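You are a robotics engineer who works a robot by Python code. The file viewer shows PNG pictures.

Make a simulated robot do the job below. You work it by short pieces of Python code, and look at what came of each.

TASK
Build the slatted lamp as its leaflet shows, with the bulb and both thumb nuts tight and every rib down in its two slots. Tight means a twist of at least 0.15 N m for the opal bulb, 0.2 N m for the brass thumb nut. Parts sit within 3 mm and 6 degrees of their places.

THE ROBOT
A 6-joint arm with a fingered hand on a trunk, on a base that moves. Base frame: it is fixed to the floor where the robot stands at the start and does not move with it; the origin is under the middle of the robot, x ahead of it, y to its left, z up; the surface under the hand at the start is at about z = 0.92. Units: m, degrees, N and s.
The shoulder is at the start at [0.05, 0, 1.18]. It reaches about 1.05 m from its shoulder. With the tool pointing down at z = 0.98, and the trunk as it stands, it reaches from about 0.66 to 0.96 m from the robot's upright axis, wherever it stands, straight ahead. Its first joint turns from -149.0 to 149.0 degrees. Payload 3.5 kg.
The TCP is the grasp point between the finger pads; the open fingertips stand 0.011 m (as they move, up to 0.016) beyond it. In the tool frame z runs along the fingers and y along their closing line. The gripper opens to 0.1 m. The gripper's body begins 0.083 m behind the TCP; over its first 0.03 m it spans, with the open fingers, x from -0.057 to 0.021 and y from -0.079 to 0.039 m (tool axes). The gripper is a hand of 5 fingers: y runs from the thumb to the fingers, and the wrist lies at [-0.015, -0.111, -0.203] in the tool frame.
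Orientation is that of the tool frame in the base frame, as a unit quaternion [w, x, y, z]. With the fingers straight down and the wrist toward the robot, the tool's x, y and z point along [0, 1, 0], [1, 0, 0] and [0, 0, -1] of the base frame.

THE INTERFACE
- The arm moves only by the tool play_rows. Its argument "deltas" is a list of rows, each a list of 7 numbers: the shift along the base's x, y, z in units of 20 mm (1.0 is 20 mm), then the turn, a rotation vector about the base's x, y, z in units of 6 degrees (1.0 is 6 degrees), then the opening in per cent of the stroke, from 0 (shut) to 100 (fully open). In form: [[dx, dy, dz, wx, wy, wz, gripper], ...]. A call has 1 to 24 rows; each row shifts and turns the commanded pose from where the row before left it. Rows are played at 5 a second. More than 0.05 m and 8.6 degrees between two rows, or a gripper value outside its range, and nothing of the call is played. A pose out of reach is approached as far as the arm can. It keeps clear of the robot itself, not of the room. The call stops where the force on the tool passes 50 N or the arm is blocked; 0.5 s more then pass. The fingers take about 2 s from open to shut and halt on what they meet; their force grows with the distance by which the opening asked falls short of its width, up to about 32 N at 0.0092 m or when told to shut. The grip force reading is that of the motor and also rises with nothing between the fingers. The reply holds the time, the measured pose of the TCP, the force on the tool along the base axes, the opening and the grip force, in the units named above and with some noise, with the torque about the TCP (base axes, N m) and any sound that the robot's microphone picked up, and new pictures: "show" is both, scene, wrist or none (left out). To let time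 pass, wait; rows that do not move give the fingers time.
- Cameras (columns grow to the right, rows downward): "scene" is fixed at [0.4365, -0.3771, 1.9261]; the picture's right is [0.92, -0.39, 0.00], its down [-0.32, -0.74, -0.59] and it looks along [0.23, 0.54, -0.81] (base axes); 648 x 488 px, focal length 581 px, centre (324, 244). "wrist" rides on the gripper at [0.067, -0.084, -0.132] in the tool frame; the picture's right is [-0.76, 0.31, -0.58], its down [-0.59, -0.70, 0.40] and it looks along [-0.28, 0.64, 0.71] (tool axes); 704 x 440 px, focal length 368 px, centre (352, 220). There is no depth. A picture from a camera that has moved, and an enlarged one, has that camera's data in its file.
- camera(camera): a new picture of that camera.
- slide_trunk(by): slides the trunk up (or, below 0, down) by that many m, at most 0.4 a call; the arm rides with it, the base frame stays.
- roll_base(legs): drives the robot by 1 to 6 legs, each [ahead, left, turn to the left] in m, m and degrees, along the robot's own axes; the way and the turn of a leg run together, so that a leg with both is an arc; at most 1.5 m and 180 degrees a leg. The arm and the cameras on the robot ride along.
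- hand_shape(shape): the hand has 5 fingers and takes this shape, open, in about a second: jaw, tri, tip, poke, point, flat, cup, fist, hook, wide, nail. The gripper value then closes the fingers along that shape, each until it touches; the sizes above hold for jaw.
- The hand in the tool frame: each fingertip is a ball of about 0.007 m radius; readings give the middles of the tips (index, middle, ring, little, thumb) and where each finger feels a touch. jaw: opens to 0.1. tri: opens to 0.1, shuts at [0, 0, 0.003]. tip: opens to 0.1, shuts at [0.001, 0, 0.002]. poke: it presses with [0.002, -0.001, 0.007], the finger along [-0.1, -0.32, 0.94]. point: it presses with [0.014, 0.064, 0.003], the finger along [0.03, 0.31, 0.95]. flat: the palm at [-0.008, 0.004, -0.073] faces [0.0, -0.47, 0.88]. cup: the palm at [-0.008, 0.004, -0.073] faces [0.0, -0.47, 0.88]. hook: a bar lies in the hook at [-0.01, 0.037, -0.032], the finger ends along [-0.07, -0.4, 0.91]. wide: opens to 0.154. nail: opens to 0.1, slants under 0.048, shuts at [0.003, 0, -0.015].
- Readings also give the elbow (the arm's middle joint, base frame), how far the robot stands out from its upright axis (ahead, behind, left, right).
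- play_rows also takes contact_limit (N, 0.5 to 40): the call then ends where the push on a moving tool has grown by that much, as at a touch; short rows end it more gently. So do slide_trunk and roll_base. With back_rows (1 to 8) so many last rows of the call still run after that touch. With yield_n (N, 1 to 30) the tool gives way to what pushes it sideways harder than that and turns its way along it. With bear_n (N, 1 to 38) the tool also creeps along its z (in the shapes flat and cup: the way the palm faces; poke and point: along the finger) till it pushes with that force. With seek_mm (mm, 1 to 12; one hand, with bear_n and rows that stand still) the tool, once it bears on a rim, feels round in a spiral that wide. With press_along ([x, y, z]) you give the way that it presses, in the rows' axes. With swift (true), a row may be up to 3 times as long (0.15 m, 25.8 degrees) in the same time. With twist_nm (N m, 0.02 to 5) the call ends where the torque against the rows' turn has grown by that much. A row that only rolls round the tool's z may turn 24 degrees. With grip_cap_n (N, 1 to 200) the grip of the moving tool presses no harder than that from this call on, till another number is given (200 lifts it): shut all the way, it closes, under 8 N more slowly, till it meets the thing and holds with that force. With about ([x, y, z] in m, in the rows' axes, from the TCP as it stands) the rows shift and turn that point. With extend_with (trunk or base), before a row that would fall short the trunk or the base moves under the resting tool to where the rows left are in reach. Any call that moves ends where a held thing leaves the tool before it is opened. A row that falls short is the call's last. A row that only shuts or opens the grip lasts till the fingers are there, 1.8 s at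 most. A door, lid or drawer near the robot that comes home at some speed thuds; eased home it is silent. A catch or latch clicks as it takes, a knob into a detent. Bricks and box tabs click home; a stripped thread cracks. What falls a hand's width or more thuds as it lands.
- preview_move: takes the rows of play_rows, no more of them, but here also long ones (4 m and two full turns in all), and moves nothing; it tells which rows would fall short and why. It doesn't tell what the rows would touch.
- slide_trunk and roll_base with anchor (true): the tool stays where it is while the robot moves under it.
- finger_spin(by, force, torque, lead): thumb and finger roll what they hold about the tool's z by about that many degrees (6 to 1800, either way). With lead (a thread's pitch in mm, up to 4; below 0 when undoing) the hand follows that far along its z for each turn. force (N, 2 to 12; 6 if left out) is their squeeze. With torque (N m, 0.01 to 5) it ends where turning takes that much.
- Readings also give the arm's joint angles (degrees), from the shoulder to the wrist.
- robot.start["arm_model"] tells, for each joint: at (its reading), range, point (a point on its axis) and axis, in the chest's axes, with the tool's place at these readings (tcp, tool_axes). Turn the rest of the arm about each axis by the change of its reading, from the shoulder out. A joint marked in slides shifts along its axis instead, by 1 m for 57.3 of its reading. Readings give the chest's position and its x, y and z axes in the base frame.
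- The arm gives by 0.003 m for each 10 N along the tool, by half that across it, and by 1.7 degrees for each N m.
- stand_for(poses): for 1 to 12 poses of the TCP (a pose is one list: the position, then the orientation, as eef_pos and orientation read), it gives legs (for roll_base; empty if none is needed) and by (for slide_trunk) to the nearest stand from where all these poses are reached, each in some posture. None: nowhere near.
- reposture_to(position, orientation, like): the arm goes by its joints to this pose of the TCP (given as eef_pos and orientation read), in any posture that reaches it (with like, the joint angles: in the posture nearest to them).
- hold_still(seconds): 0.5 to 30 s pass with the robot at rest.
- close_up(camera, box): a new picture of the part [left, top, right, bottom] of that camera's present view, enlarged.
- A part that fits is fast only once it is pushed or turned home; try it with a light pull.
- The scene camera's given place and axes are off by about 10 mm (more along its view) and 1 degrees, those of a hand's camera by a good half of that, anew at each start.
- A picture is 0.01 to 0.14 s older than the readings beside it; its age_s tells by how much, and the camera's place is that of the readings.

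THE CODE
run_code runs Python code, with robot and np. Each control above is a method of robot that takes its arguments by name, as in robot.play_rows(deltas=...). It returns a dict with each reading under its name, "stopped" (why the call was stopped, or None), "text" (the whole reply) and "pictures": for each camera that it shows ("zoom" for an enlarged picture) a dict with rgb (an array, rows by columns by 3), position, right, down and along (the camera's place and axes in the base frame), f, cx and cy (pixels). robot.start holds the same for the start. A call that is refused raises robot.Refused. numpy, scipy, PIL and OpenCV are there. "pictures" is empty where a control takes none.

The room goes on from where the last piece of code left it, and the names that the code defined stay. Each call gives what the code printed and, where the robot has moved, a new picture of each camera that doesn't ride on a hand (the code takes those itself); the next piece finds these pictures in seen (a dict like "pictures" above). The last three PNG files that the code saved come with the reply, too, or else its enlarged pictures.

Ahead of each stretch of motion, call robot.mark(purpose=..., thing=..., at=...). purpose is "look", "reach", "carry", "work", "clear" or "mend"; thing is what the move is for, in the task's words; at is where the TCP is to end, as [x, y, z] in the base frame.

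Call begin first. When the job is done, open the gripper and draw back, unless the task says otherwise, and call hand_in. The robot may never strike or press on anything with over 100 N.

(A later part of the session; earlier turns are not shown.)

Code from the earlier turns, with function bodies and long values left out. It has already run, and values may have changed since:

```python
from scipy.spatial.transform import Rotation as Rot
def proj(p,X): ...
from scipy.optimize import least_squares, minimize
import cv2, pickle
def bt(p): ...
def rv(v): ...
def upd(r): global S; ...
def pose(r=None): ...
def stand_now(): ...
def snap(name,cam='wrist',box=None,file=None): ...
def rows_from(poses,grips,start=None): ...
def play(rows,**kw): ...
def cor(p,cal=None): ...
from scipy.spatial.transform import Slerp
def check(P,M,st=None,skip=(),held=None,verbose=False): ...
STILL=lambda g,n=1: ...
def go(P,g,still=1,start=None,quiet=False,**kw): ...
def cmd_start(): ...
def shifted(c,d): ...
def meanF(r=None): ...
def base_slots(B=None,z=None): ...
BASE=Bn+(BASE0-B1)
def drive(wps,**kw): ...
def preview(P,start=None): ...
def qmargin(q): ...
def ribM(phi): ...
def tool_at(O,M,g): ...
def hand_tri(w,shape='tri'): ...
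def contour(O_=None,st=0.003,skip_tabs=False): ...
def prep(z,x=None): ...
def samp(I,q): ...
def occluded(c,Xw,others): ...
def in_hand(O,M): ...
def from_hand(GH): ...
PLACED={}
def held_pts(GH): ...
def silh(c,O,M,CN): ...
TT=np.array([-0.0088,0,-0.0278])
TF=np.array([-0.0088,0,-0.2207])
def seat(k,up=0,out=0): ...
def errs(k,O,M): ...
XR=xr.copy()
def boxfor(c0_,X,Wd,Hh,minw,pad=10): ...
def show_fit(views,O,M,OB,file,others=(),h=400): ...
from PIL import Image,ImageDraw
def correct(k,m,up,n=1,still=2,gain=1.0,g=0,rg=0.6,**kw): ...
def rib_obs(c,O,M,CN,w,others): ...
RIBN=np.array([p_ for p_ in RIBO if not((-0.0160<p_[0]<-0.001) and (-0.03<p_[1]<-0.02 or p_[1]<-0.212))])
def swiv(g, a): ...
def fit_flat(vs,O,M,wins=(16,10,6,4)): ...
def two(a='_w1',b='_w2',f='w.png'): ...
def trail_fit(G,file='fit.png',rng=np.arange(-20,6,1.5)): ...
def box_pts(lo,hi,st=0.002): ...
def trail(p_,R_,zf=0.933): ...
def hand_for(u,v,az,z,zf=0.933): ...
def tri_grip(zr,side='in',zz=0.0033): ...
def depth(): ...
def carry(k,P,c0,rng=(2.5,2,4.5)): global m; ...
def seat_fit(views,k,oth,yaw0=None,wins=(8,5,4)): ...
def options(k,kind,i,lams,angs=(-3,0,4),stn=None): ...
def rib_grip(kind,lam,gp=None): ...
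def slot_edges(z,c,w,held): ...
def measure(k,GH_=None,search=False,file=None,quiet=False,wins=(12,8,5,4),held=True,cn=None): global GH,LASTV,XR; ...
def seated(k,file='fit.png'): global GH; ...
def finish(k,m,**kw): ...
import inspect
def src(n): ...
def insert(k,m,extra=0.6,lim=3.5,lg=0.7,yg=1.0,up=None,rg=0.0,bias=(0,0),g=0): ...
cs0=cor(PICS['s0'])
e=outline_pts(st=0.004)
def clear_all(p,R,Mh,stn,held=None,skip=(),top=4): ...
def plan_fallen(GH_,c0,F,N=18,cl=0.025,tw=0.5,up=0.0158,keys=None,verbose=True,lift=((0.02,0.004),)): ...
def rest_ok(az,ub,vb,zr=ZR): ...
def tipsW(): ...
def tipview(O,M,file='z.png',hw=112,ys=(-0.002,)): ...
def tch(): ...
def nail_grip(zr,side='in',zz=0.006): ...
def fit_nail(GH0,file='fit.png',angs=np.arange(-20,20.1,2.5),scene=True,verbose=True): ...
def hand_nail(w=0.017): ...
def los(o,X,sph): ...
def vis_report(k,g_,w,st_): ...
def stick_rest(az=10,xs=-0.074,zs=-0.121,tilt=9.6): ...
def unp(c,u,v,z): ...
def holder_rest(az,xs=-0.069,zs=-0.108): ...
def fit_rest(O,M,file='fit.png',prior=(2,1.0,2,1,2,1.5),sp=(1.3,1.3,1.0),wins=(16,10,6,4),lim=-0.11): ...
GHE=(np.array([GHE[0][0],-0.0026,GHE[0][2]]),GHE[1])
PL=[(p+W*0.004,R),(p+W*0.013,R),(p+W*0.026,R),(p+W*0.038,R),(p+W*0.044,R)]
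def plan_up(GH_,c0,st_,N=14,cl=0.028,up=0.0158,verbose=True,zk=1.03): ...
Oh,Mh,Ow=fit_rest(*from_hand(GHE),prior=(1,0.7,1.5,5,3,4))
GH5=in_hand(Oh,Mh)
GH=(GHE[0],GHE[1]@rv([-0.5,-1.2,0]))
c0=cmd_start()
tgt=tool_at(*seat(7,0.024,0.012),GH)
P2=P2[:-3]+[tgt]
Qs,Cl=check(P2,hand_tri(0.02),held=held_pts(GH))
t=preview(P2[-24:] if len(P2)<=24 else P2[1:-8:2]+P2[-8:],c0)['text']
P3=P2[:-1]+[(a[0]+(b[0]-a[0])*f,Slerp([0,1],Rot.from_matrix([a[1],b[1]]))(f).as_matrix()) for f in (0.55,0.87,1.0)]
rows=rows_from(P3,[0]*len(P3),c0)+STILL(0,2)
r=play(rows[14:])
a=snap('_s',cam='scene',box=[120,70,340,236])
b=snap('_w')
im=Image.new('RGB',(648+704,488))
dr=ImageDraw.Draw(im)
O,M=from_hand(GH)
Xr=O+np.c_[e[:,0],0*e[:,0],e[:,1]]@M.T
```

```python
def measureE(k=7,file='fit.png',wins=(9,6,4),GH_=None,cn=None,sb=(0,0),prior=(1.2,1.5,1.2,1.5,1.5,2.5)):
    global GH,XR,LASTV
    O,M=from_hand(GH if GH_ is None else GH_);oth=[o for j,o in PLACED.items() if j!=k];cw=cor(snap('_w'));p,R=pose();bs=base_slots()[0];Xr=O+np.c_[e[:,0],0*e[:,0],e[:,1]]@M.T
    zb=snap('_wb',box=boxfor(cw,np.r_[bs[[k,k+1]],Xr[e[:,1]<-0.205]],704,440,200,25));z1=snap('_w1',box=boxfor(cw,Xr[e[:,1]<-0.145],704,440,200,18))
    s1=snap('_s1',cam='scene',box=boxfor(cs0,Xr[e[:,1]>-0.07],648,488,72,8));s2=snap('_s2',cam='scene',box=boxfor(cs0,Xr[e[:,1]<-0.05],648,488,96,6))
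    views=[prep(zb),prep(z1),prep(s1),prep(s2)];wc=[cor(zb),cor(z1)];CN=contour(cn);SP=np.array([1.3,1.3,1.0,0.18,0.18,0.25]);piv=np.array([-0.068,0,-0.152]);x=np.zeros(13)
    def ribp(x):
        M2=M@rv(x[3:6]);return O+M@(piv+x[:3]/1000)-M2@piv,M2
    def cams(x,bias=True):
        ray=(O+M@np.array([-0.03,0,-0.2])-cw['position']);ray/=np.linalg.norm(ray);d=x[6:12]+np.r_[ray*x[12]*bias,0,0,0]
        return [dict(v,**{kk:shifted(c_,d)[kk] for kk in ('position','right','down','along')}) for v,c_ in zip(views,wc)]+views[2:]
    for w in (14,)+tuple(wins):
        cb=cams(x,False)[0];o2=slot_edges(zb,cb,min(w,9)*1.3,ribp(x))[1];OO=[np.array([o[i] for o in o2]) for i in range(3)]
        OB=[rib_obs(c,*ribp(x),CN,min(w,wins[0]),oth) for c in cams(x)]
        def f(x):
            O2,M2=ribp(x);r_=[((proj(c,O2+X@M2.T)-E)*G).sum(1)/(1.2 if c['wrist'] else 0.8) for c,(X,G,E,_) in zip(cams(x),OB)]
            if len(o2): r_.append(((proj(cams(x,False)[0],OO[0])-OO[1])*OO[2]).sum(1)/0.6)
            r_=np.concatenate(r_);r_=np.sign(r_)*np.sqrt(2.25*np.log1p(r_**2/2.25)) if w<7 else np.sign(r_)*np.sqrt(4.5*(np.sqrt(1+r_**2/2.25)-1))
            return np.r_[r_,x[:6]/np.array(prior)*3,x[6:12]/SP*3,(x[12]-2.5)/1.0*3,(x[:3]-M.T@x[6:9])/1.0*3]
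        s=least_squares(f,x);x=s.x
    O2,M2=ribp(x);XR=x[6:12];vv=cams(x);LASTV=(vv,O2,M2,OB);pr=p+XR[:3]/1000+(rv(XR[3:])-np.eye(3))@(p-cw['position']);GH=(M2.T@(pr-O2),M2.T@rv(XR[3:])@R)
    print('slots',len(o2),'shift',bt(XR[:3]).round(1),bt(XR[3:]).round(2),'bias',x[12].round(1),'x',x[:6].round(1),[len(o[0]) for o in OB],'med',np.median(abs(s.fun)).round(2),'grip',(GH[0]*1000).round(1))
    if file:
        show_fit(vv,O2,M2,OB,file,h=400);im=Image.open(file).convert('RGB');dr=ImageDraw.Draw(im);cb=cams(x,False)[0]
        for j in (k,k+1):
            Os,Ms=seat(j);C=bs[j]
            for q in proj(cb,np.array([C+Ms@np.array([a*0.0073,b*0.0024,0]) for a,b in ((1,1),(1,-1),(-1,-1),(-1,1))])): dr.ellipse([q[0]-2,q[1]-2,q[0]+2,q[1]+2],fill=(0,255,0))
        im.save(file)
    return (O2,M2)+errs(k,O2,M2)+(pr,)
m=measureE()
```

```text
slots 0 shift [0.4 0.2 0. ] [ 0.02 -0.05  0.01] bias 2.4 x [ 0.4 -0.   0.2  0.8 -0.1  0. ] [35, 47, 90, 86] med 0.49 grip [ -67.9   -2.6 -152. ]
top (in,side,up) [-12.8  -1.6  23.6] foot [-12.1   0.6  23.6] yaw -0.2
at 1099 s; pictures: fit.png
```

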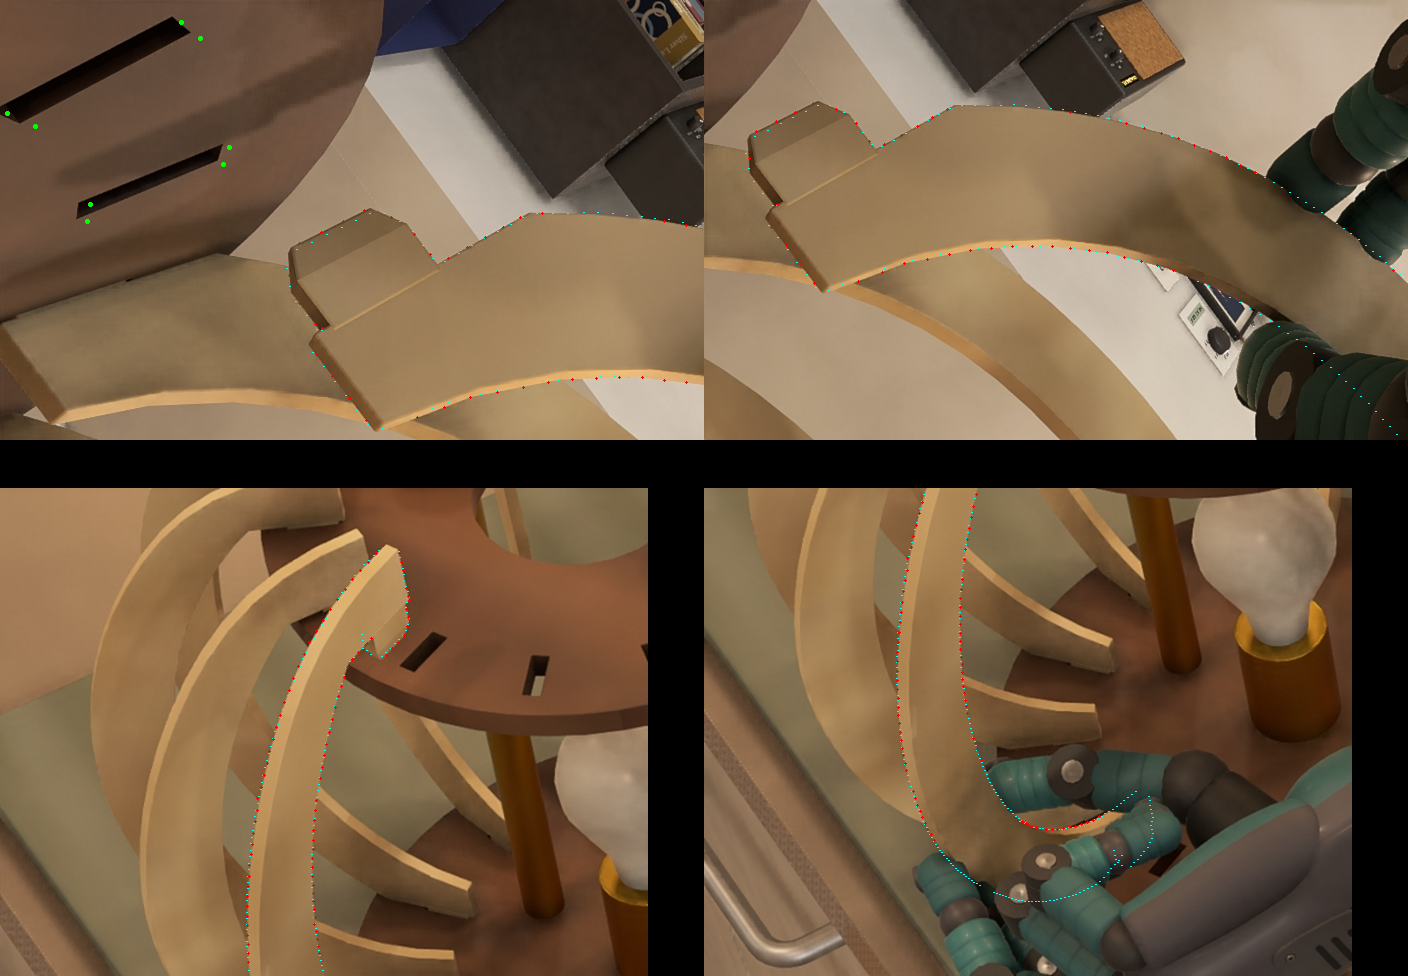

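```python
def slot_low(z,c,ks,w,held):
    im=np.asarray(z['rgb']).astype(np.float32);L=np.log(cv2.GaussianBlur(im[...,0],(0,0),0.9)+10);bs=base_slots()[0];out=[];s=np.arange(-w,w+0.01,0.5)
    for j in ks:
        Ms=ribM(BASE[4]+j*360/14);C=bs[j];cor_=[C+Ms@np.array([a*0.0073,b*0.0024,0]) for a,b in ((1,1),(1,-1),(-1,-1),(-1,1))];qc=proj(c,C)
        for i in range(4):
            A,B=cor_[i],cor_[(i+1)%4];qa,qb=proj(c,A),proj(c,B);g=np.array([qb[1]-qa[1],qa[0]-qb[0]]);g/=np.linalg.norm(g);g*=np.sign(g@((qa+qb)/2-qc))
            for f in (np.linspace(0.15,0.85,8) if i%2 else (0.35,0.5,0.65)):
                X=A+(B-A)*f;q=proj(c,X)
                if not(w+3<q[0]<701-w and w+3<q[1]<437-w): continue
                if held and occluded(c,np.array([X+Ms@np.array([a,b,0.0002]) for a in (-0.0015,0.0015) for b in (-0.003,0,0.003)]),[held]).any(): continue
                v=samp(L,q+g*s[:,None]);d=(v[4:]-v[:-4])*(v[4:]<np.log(175))*(v[4:]>np.log(70));n=d.argmax()
                if d[n]>0.2 and 0<n<len(d)-1: out.append((X,q+g*s[n+2],g))
    return out
srcE=inspect.getsource(measureE).replace("o2=slot_edges(zb,cb,min(w,9)*1.3,ribp(x))[1]","o2=slot_low(zb,cb,(k,k+1) if k not in PLACED else (k+1,),min(w,10)*1.2+1,ribp(x))")
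exec(srcE);m=measureE()
```

```text
slots 44 shift [-0.2  0.3  0.5] [ 0.06 -0.03  0.06] bias 2.0 x [ 0.  -0.4  0.5  0.1 -0.1  0.1] [31, 46, 90, 84] med 0.53 grip [ -68.1   -2.  -152.1]
top (in,side,up) [-13.3  -2.   24.3] foot [-12.5   0.4  24.3] yaw -0.2
at 1099 s; pictures: fit.png
```

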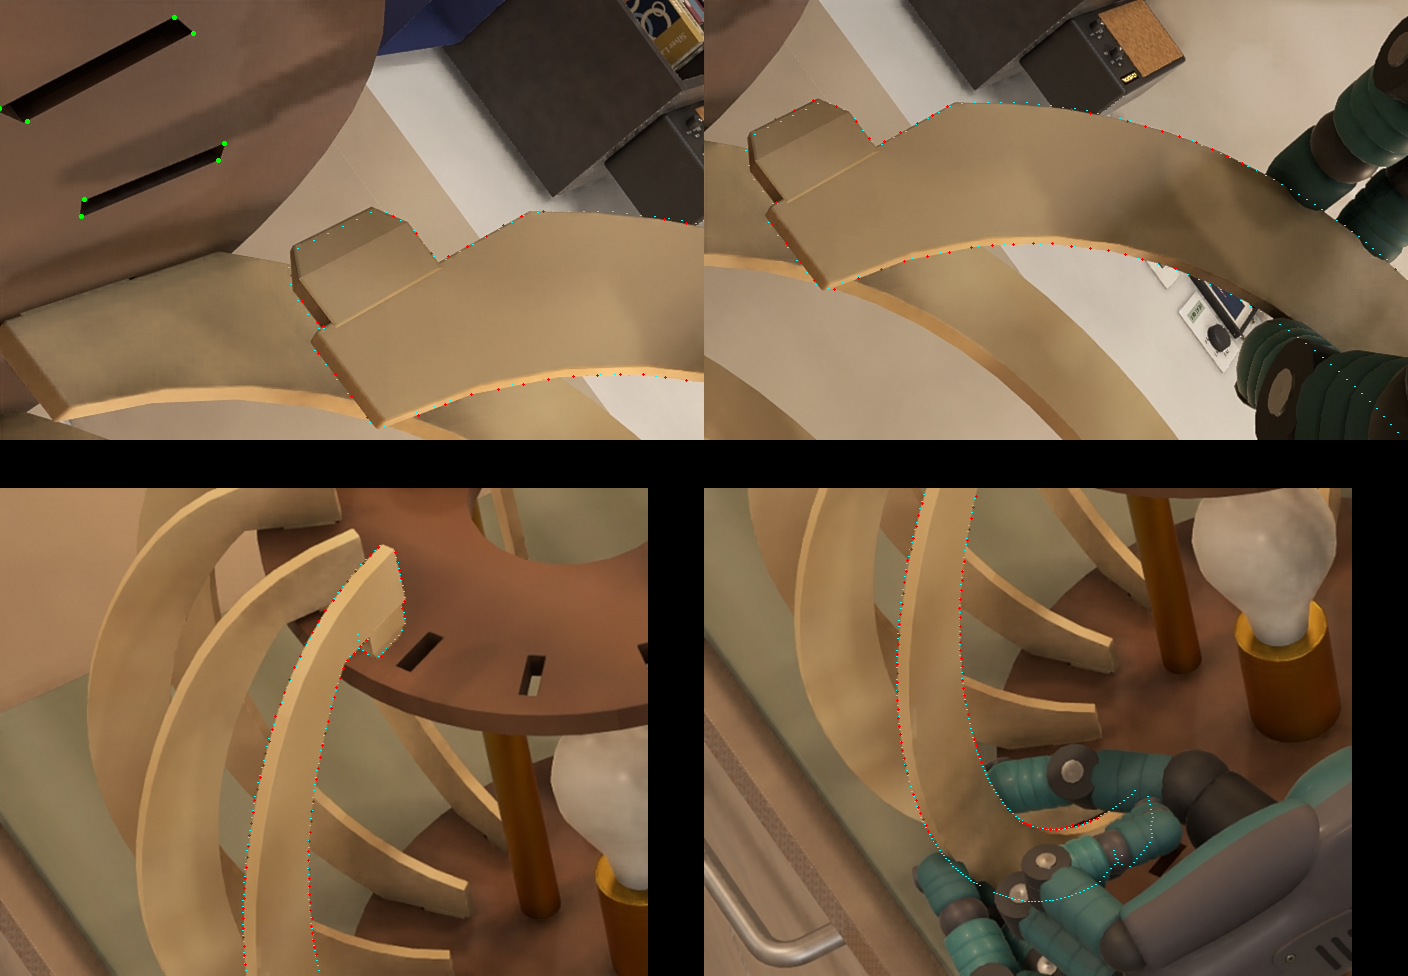

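```python
print(clear_all(*tool_at(*seat(7),GH),hand_tri(0.034),stand_now()))
correct(7,m,0.0126,n=3,gain=1.0,rg=0.4)
m=measureE();print(tch())
def tabviewE(k,m,file='tab.png'):
    O,M=m[:2];Os,Ms=seat(k);ims=[];cw=shifted(cor(snap('_w')),XR)
    for cam,c0_,T,hw in (('scene',cs0,TT,14),('wrist',cw,TF,44)):
        C=Os+Ms@(T+np.array([0,0,0.0096]));uv=proj(c0_,C);Wd,Hh=(648,488) if cam=='scene' else (704,440);hh=hw*Hh/Wd
        z=snap('_t',cam=cam,box=[int(uv[0]-hw),int(uv[1]-hh),int(uv[0]-hw)+2*hw,int(uv[1]-hh)+int(round(2*hh))]);c=cor(z) if cam=='scene' else shifted(cor(z),XR)
        im=Image.fromarray(np.asarray(z['rgb']));dr=ImageDraw.Draw(im)
        for pts,col in (([C+Ms@np.array([a*0.0073,b*0.0024,0]) for a,b in ((1,1),(1,-1),(-1,-1),(-1,1))],(0,255,0)),([O+M@(T+np.array([a*0.0055,b*0.001,0])) for a,b in ((1,1),(1,-1),(-1,-1),(-1,1))],(0,255,255))):
            for q in proj(c,np.array(pts)): dr.ellipse([q[0]-2,q[1]-2,q[0]+2,q[1]+2],fill=col)
        ims.append(im)
    out=Image.new('RGB',(1352,488));out.paste(ims[0],(0,0));out.paste(ims[1],(648,0));out.save(file)
tabviewE(7,m)
```

```text
[(22, 'L11', 'cam'), (26, 'base', 'cam'), (33, 'mat', 'cam'), (39, 'counter', 'cam')]
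moved [ 11.    6.  -11.5] [-0.74 -0.1   0.15]  gf 7.0 t 1100.4
slots 44 shift [0.2 0.  0.2] [ 0.05  0.1  -0.06] bias 2.1 x [-0.4  0.3  0.6 -1.  -0.8 -1.6] [37, 48, 14, 50] med 0.77 grip [ -67.3   -2.4 -152.2]
top (in,side,up) [-1.8  1.1 13.8] foot [ 1.3 -3.  13.9] yaw -1.7
['touch: [[0.009, 0.0117, 0.0027], [-0.0084, 0.0108, 0.0035], -, -, [-0.0005, -0.013, 0.003]]']
at 1100 s; pictures: scene, fit.png, tab.png
```

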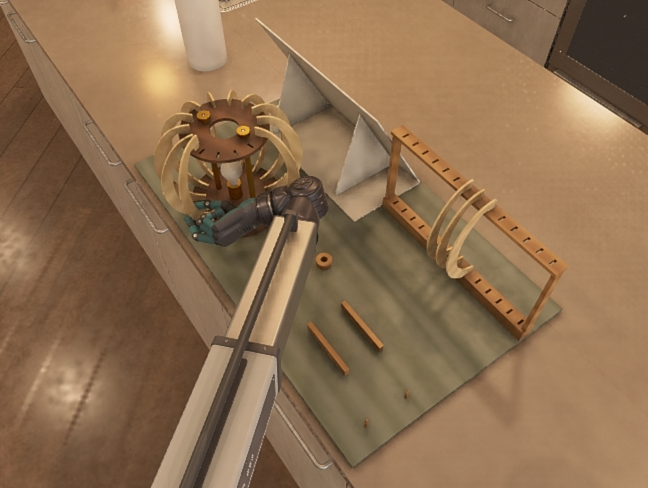

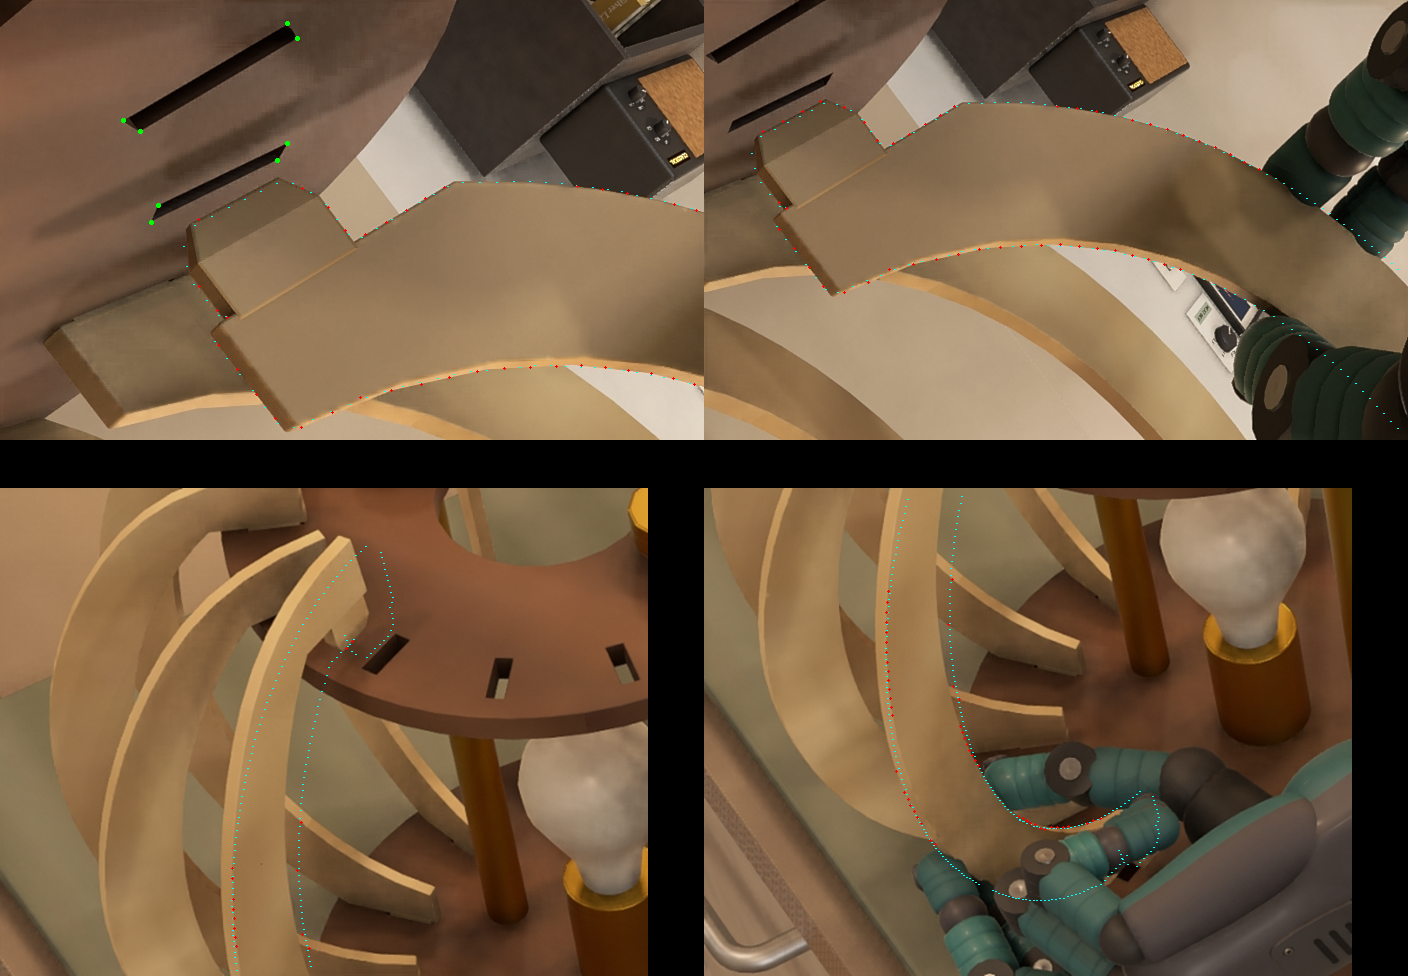

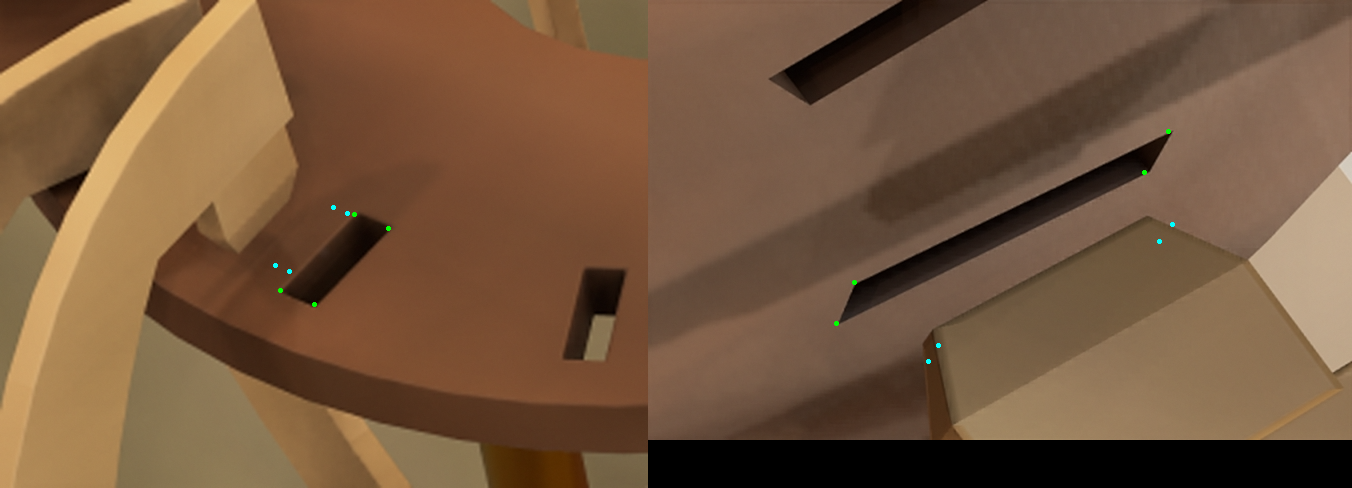

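```python
def regrip(GH_,w):
    piv=np.array([-0.068,0,-0.152]);Rr=rv(w);return (piv+Rr.T@(GH_[0]-piv),Rr.T@GH_[1])
def searchE(rx=np.arange(-5,5.1,0.5),ry=(-1,-0.5,0,0.5,1),rz=(-3,-1.5,0,1.5,3)):
    O,M=from_hand(GH);Xr=O+np.c_[e[:,0],0*e[:,0],e[:,1]]@M.T;oth=list(PLACED.values());CN=contour(st=0.005)
    c=prep(snap('_s1',cam='scene',box=boxfor(cs0,Xr,648,488,96,12)));L=cv2.GaussianBlur(c['L'],(0,0),1.5);rb=cv2.GaussianBlur(c['rib'],(0,0),1.2);out=[]
    for a in rx:
        for b in ry:
            for d in rz:
                G_=regrip(GH,[a,b,d]);O2,M2=from_hand(G_);Xl,q,g_,ok,ln=silh(c,O2,M2,CN);Q=np.stack([q-g_*2.5,q+g_*2.5],1);v=samp(L,Q);r_=samp(rb,Q)
                out.append(((ok*(np.minimum(np.linalg.norm(v[:,0]-v[:,1],axis=1),0.3)/0.3*r_[:,0]+0.3*r_[:,0]-0.2*r_[:,1])).sum(),a,b,d))
    out.sort(reverse=True);print(np.round(out[:3],1).tolist());return regrip(GH,list(out[0][1:]))
G_=searchE();m=measureE(GH_=G_,wins=(6,5,4));tabviewE(7,m);print(np.array(S['fingertips'])[[0,1,4]]*1000,S['contact_force'],S['ft_torque'])
print(np.degrees(Rot.from_matrix(GHE[1].T@GH[1]).as_rotvec()).round(1))
```

```text
[[92.2, -2.5, 0.0, 3.0], [91.7, -2.5, 0.5, 3.0], [91.2, -3.0, 1.0, 3.0]]
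slots 44 shift [ 0.9 -0.2  0.4] [0.08 0.03 0.08] bias 1.6 x [ 0.8 -0.4  0.3 -0.3 -0.3 -1.5] [39, 50, 90, 82] med 0.63 grip [ -67.6   -2.9 -152.1]
top (in,side,up) [-2.1  8.6 13.7] foot [ 2.1 -5.1 14.2] yaw -0.1
[[  8.6  16.2   3.6]
 [ -8.9  17.    4.4]
 [ -1.4 -17.6   2.7]] [0.3, -0.5, 0.2] [-0.04, 0.0, 0.03]
[ 0.6 -4.2  1.1]
at 1100 s; pictures: fit.png, tab.png
```

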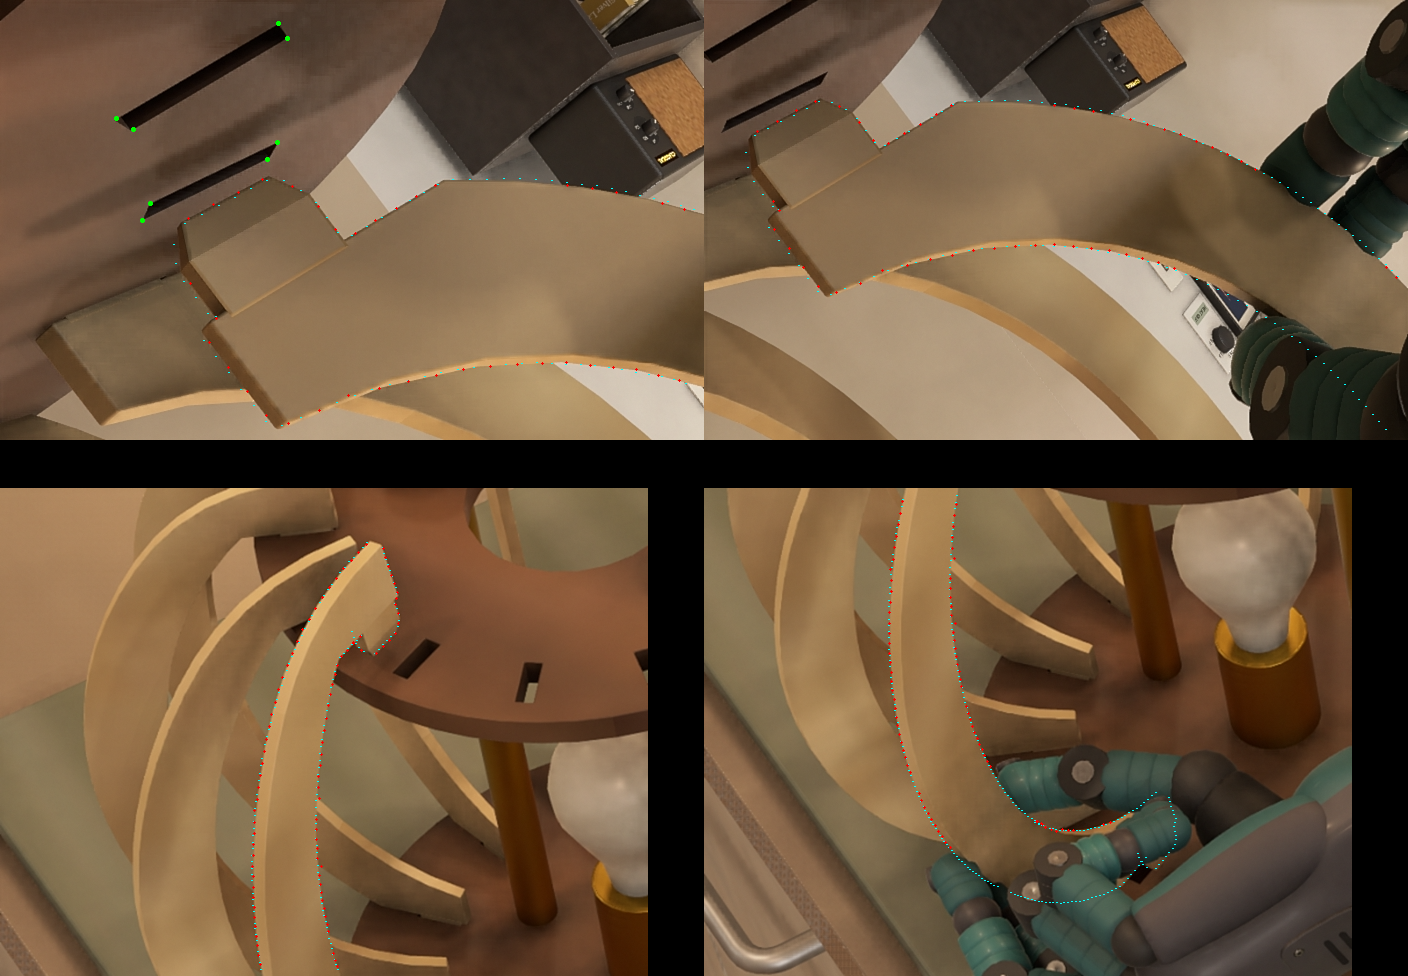

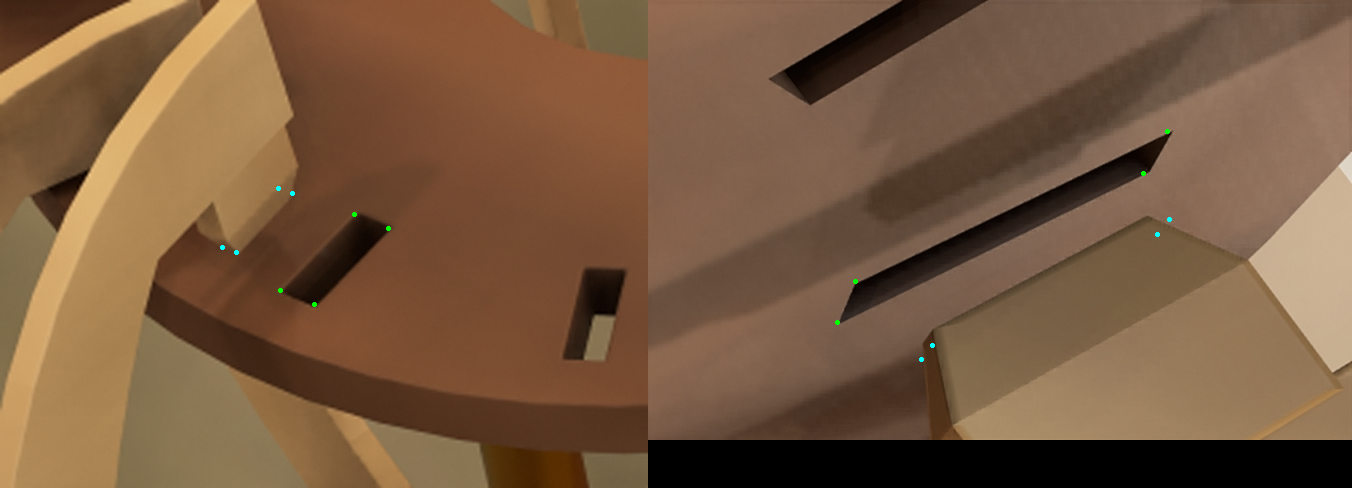

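```python
correct(7,m,0.0124,n=2,gain=0.95,rg=0.3)
print(np.array(S['fingertips'])[[0,1,4]]*1000,S['joint angles'])
G_=searchE(rx=np.arange(-4,4.1,0.5),rz=(-1.5,0,1.5));m=measureE(GH_=G_,wins=(7,5,4));tabviewE(7,m)
```

```text
moved [-0.6 -0.  -0.5] [2.94 2.8  0.13]  gf 7.5 t 1101.3
[[ 10.   15.5   3.6]
 [ -9.8  16.1   2.9]
 [ -0.5 -16.4   2.5]] [-26.8, 79.3, 0.0, 14.9, 77.2, -107.0, 147.1]
[[94.0, 2.5, 1.0, 1.5], [92.1, 3.0, 0.5, 1.5], [89.1, 2.5, 0.5, 0.0]]
slots 44 shift [0.3 0.3 0.4] [ 0.06 -0.01  0.1 ] bias 2.0 x [ 0.6 -0.3  0.3 -0.4  0.1 -0.7] [36, 45, 91, 83] med 0.52 grip [ -68.1   -2.6 -151.8]
top (in,side,up) [ 2.5 -3.  11.8] foot [-1.8  3.3 11.9] yaw 0.9
at 1101 s; pictures: scene, fit.png, tab.png
```

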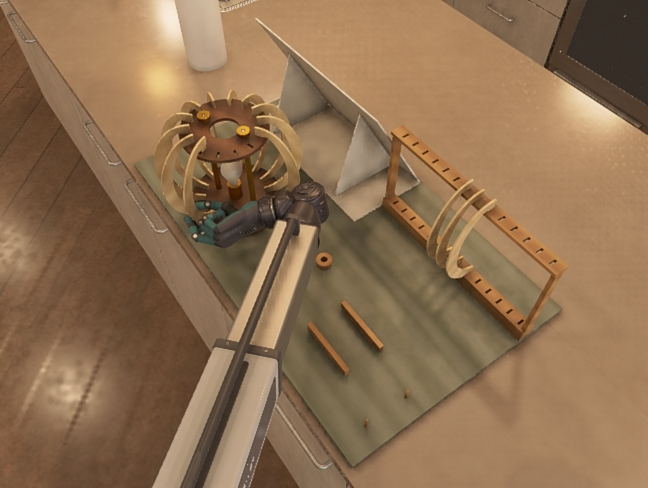

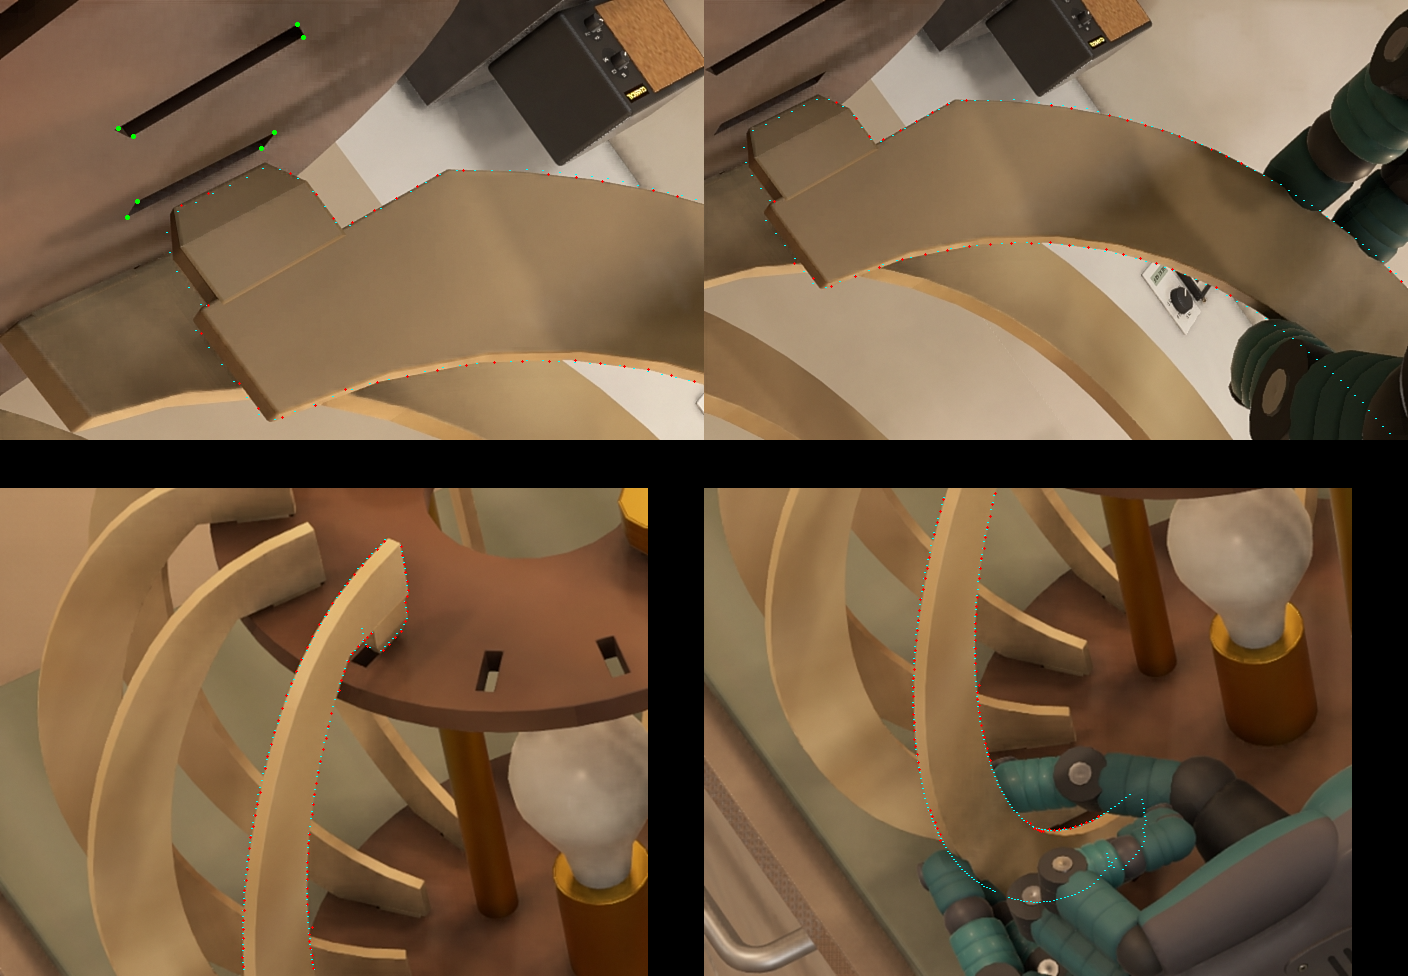

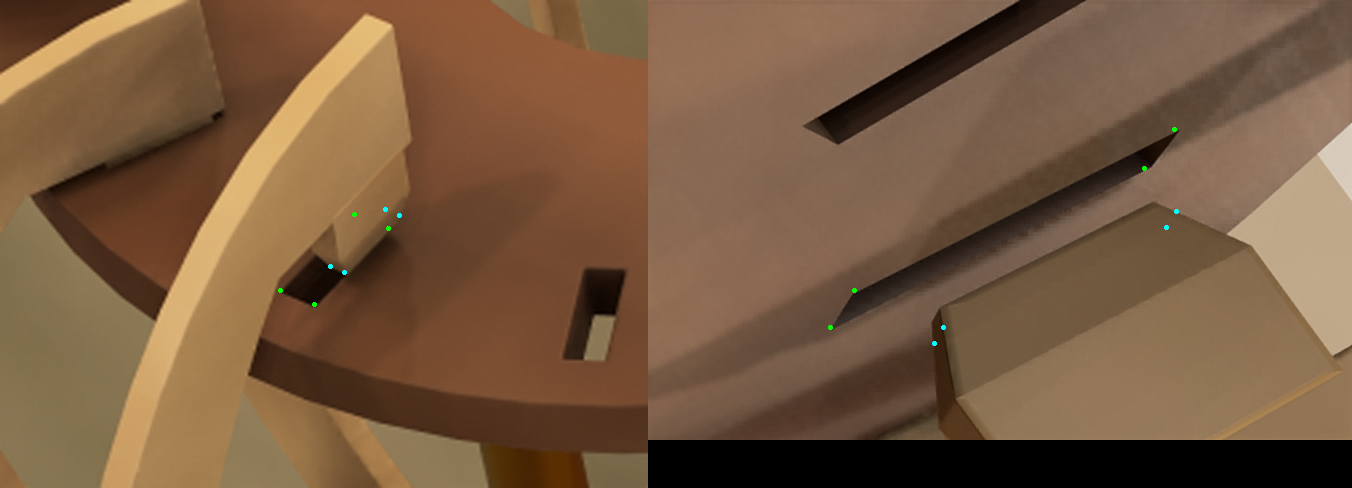

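```python
print(tch());correct(7,m,0.0115,n=2,gain=0.95,rg=0.2)
print(np.array(S['fingertips'])[[0,1,4]]*1000,S['joint angles'],tch())
G_=searchE(rx=np.arange(-4,4.1,0.5),rz=(-1.5,0,1.5));m=measureE(GH_=G_,wins=(7,5,4));tabviewE(7,m)
```

```text
['touch: [[0.0089, 0.0115, 0.0027], [-0.0095, 0.0108, 0.0039], -, -, [0.0, -0.0127, 0.0029]]']
moved [ 0.1 -0.1 -1.3] [-1.09 -1.88 -0.86]  gf 6.6 t 1102.4
[[ 10.   15.5   3.6]
 [ -9.8  16.1   2.9]
 [ -0.5 -16.4   2.5]] [-26.8, 79.7, 0.0, 14.6, 75.7, -105.8, 147.5] ['touch: [[0.0101, 0.0112, 0.0026], [-0.0089, 0.0108, 0.004], -, -, [-0.0003, -0.0122, 0.0028]]']
[[98.9, -0.5, -1.0, -1.5], [97.6, -0.5, -0.5, -1.5], [97.5, -1.0, 0.0, -1.5]]
slots 25 shift [ 0.   0.7 -0.1] [ 0.01  0.06 -0.24] bias 2.2 x [-1.1  0.4  0.1  0.5  0.9  1.2] [29, 42, 92, 83] med 0.52 grip [ -66.1   -2.  -151.7]
top (in,side,up) [ 0.2 -0.7 11.1] foot [-0.5 -0.5 11.1] yaw -0.3
at 1102 s; pictures: scene, fit.png, tab.png
```

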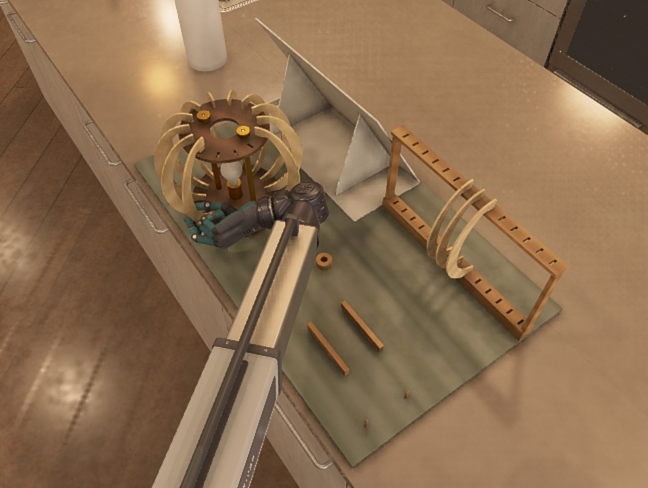

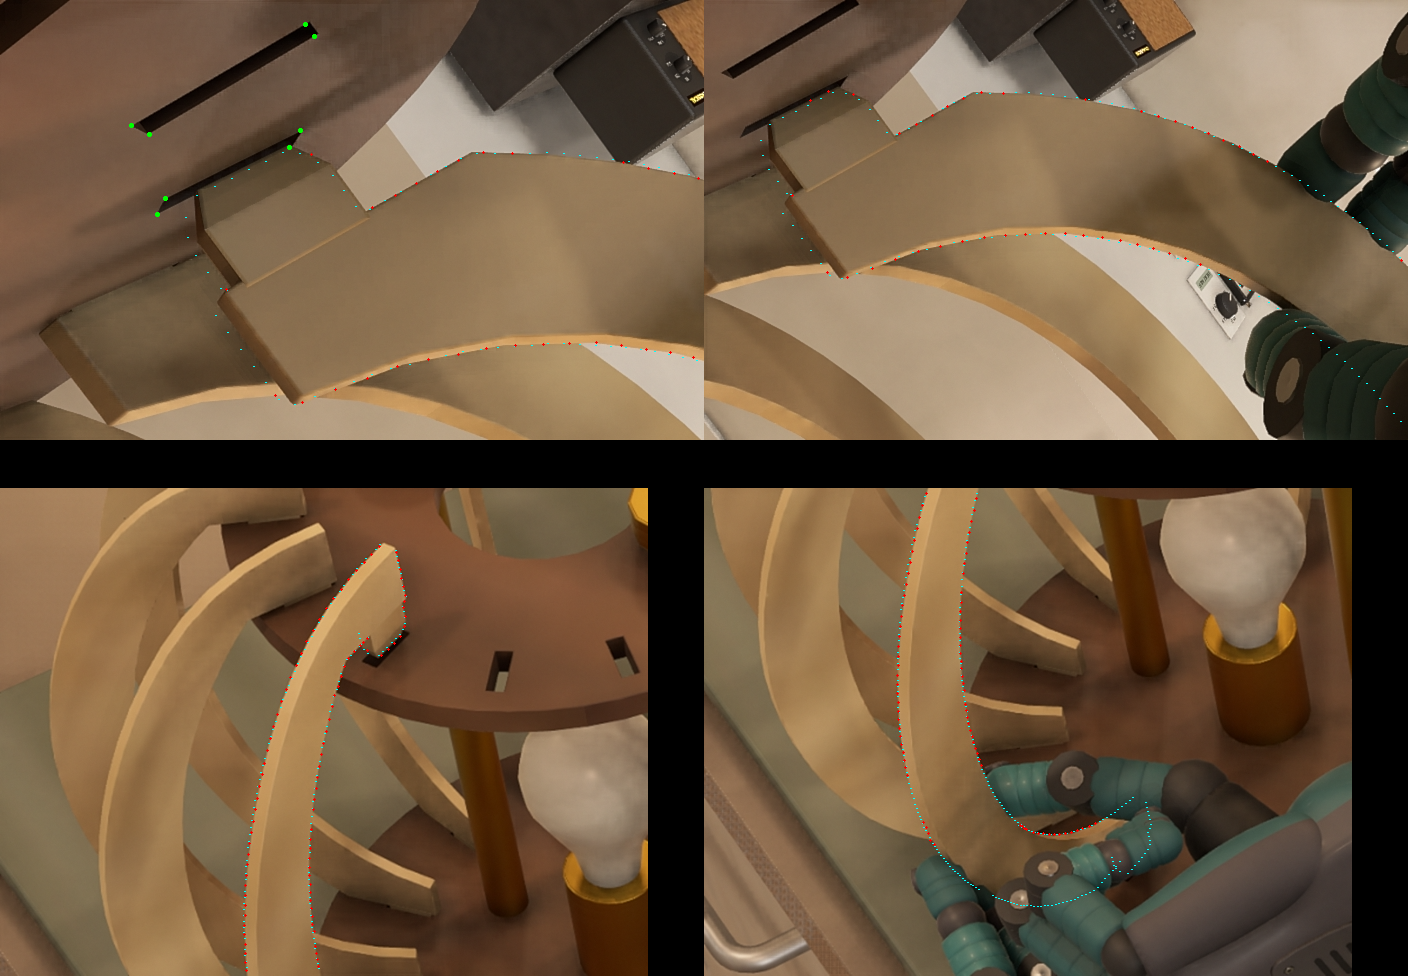

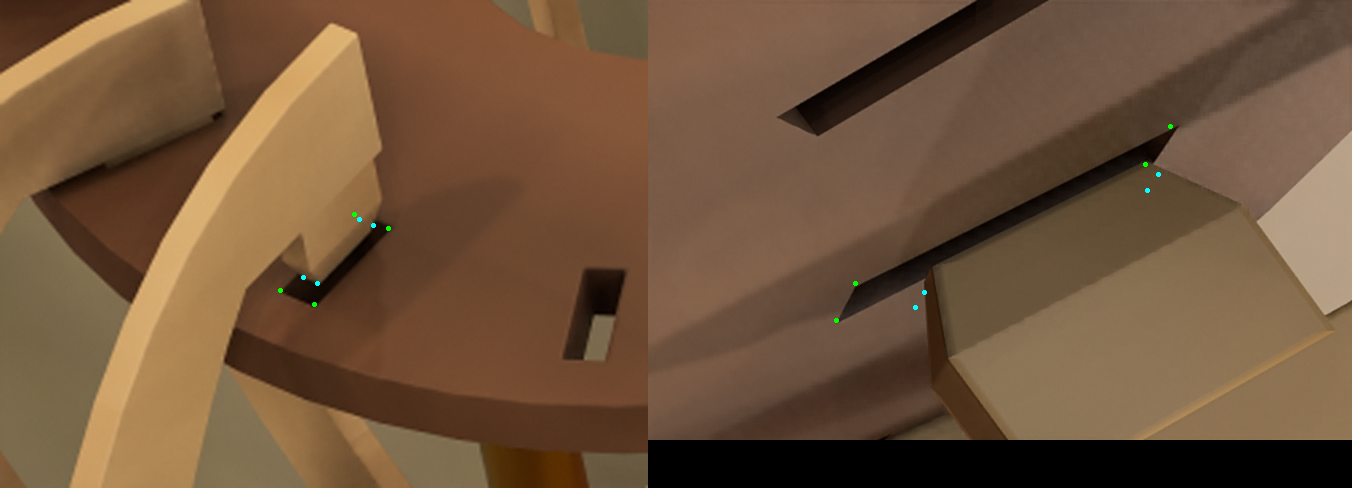

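```python
r=insert(7,m,extra=-0.6,lim=2.5,lg=0.7,bias=(0.15,0),yg=0,up=12.01-0.9) if 0 else None
Os,Ms=seat(7);p0=pose()[0];lat=Ms@np.array([0.0003,0.0004,0]);D=0.0104
rows=np.zeros((5,7));rows[:,2]=-D/5/0.02;rows[0,:2]=lat[:2]/0.02
robot.mark(purpose='work',thing='rib',at=list(map(float,tool_at(Os,Ms,GH)[0])))
r=play(rows.tolist()+STILL(0,2),contact_limit=2.8);print(r['stopped'],(Ms.T@(pose()[0]-p0)*1000).round(1),meanF().round(1),r['grip_force'],tch())
G_=searchE(rx=np.arange(-3,3.1,0.5),rz=(-1.5,0,1.5));m=measureE(GH_=G_,wins=(7,5,4),cn=RIBN);tabviewE(7,m)
```

```text
None [ -0.7   2.1 -11.6] [0.1 0.1 0.2] 7.5 ['touch: [[0.0087, 0.011, 0.0026], [-0.0092, 0.0115, 0.0036], -, -, [0.0, -0.012, 0.0028]]']
[[83.9, 0.0, 1.0, 1.5], [80.7, 0.5, 0.5, 1.5], [79.3, -0.5, 1.0, 0.0]]
slots 22 shift [0.9 0.1 0.4] [-0.05  0.11 -0.15] bias 2.5 x [ 1.3 -0.9  1.1 -0.4 -0.8 -1.9] [25, 29, 84, 77] med 0.54 grip [ -66.1   -1.2 -152.2]
top (in,side,up) [0.1 0.4 0.2] foot [-1.  -1.   0.3] yaw -0.5
at 1104 s; pictures: scene, fit.png, tab.png
```

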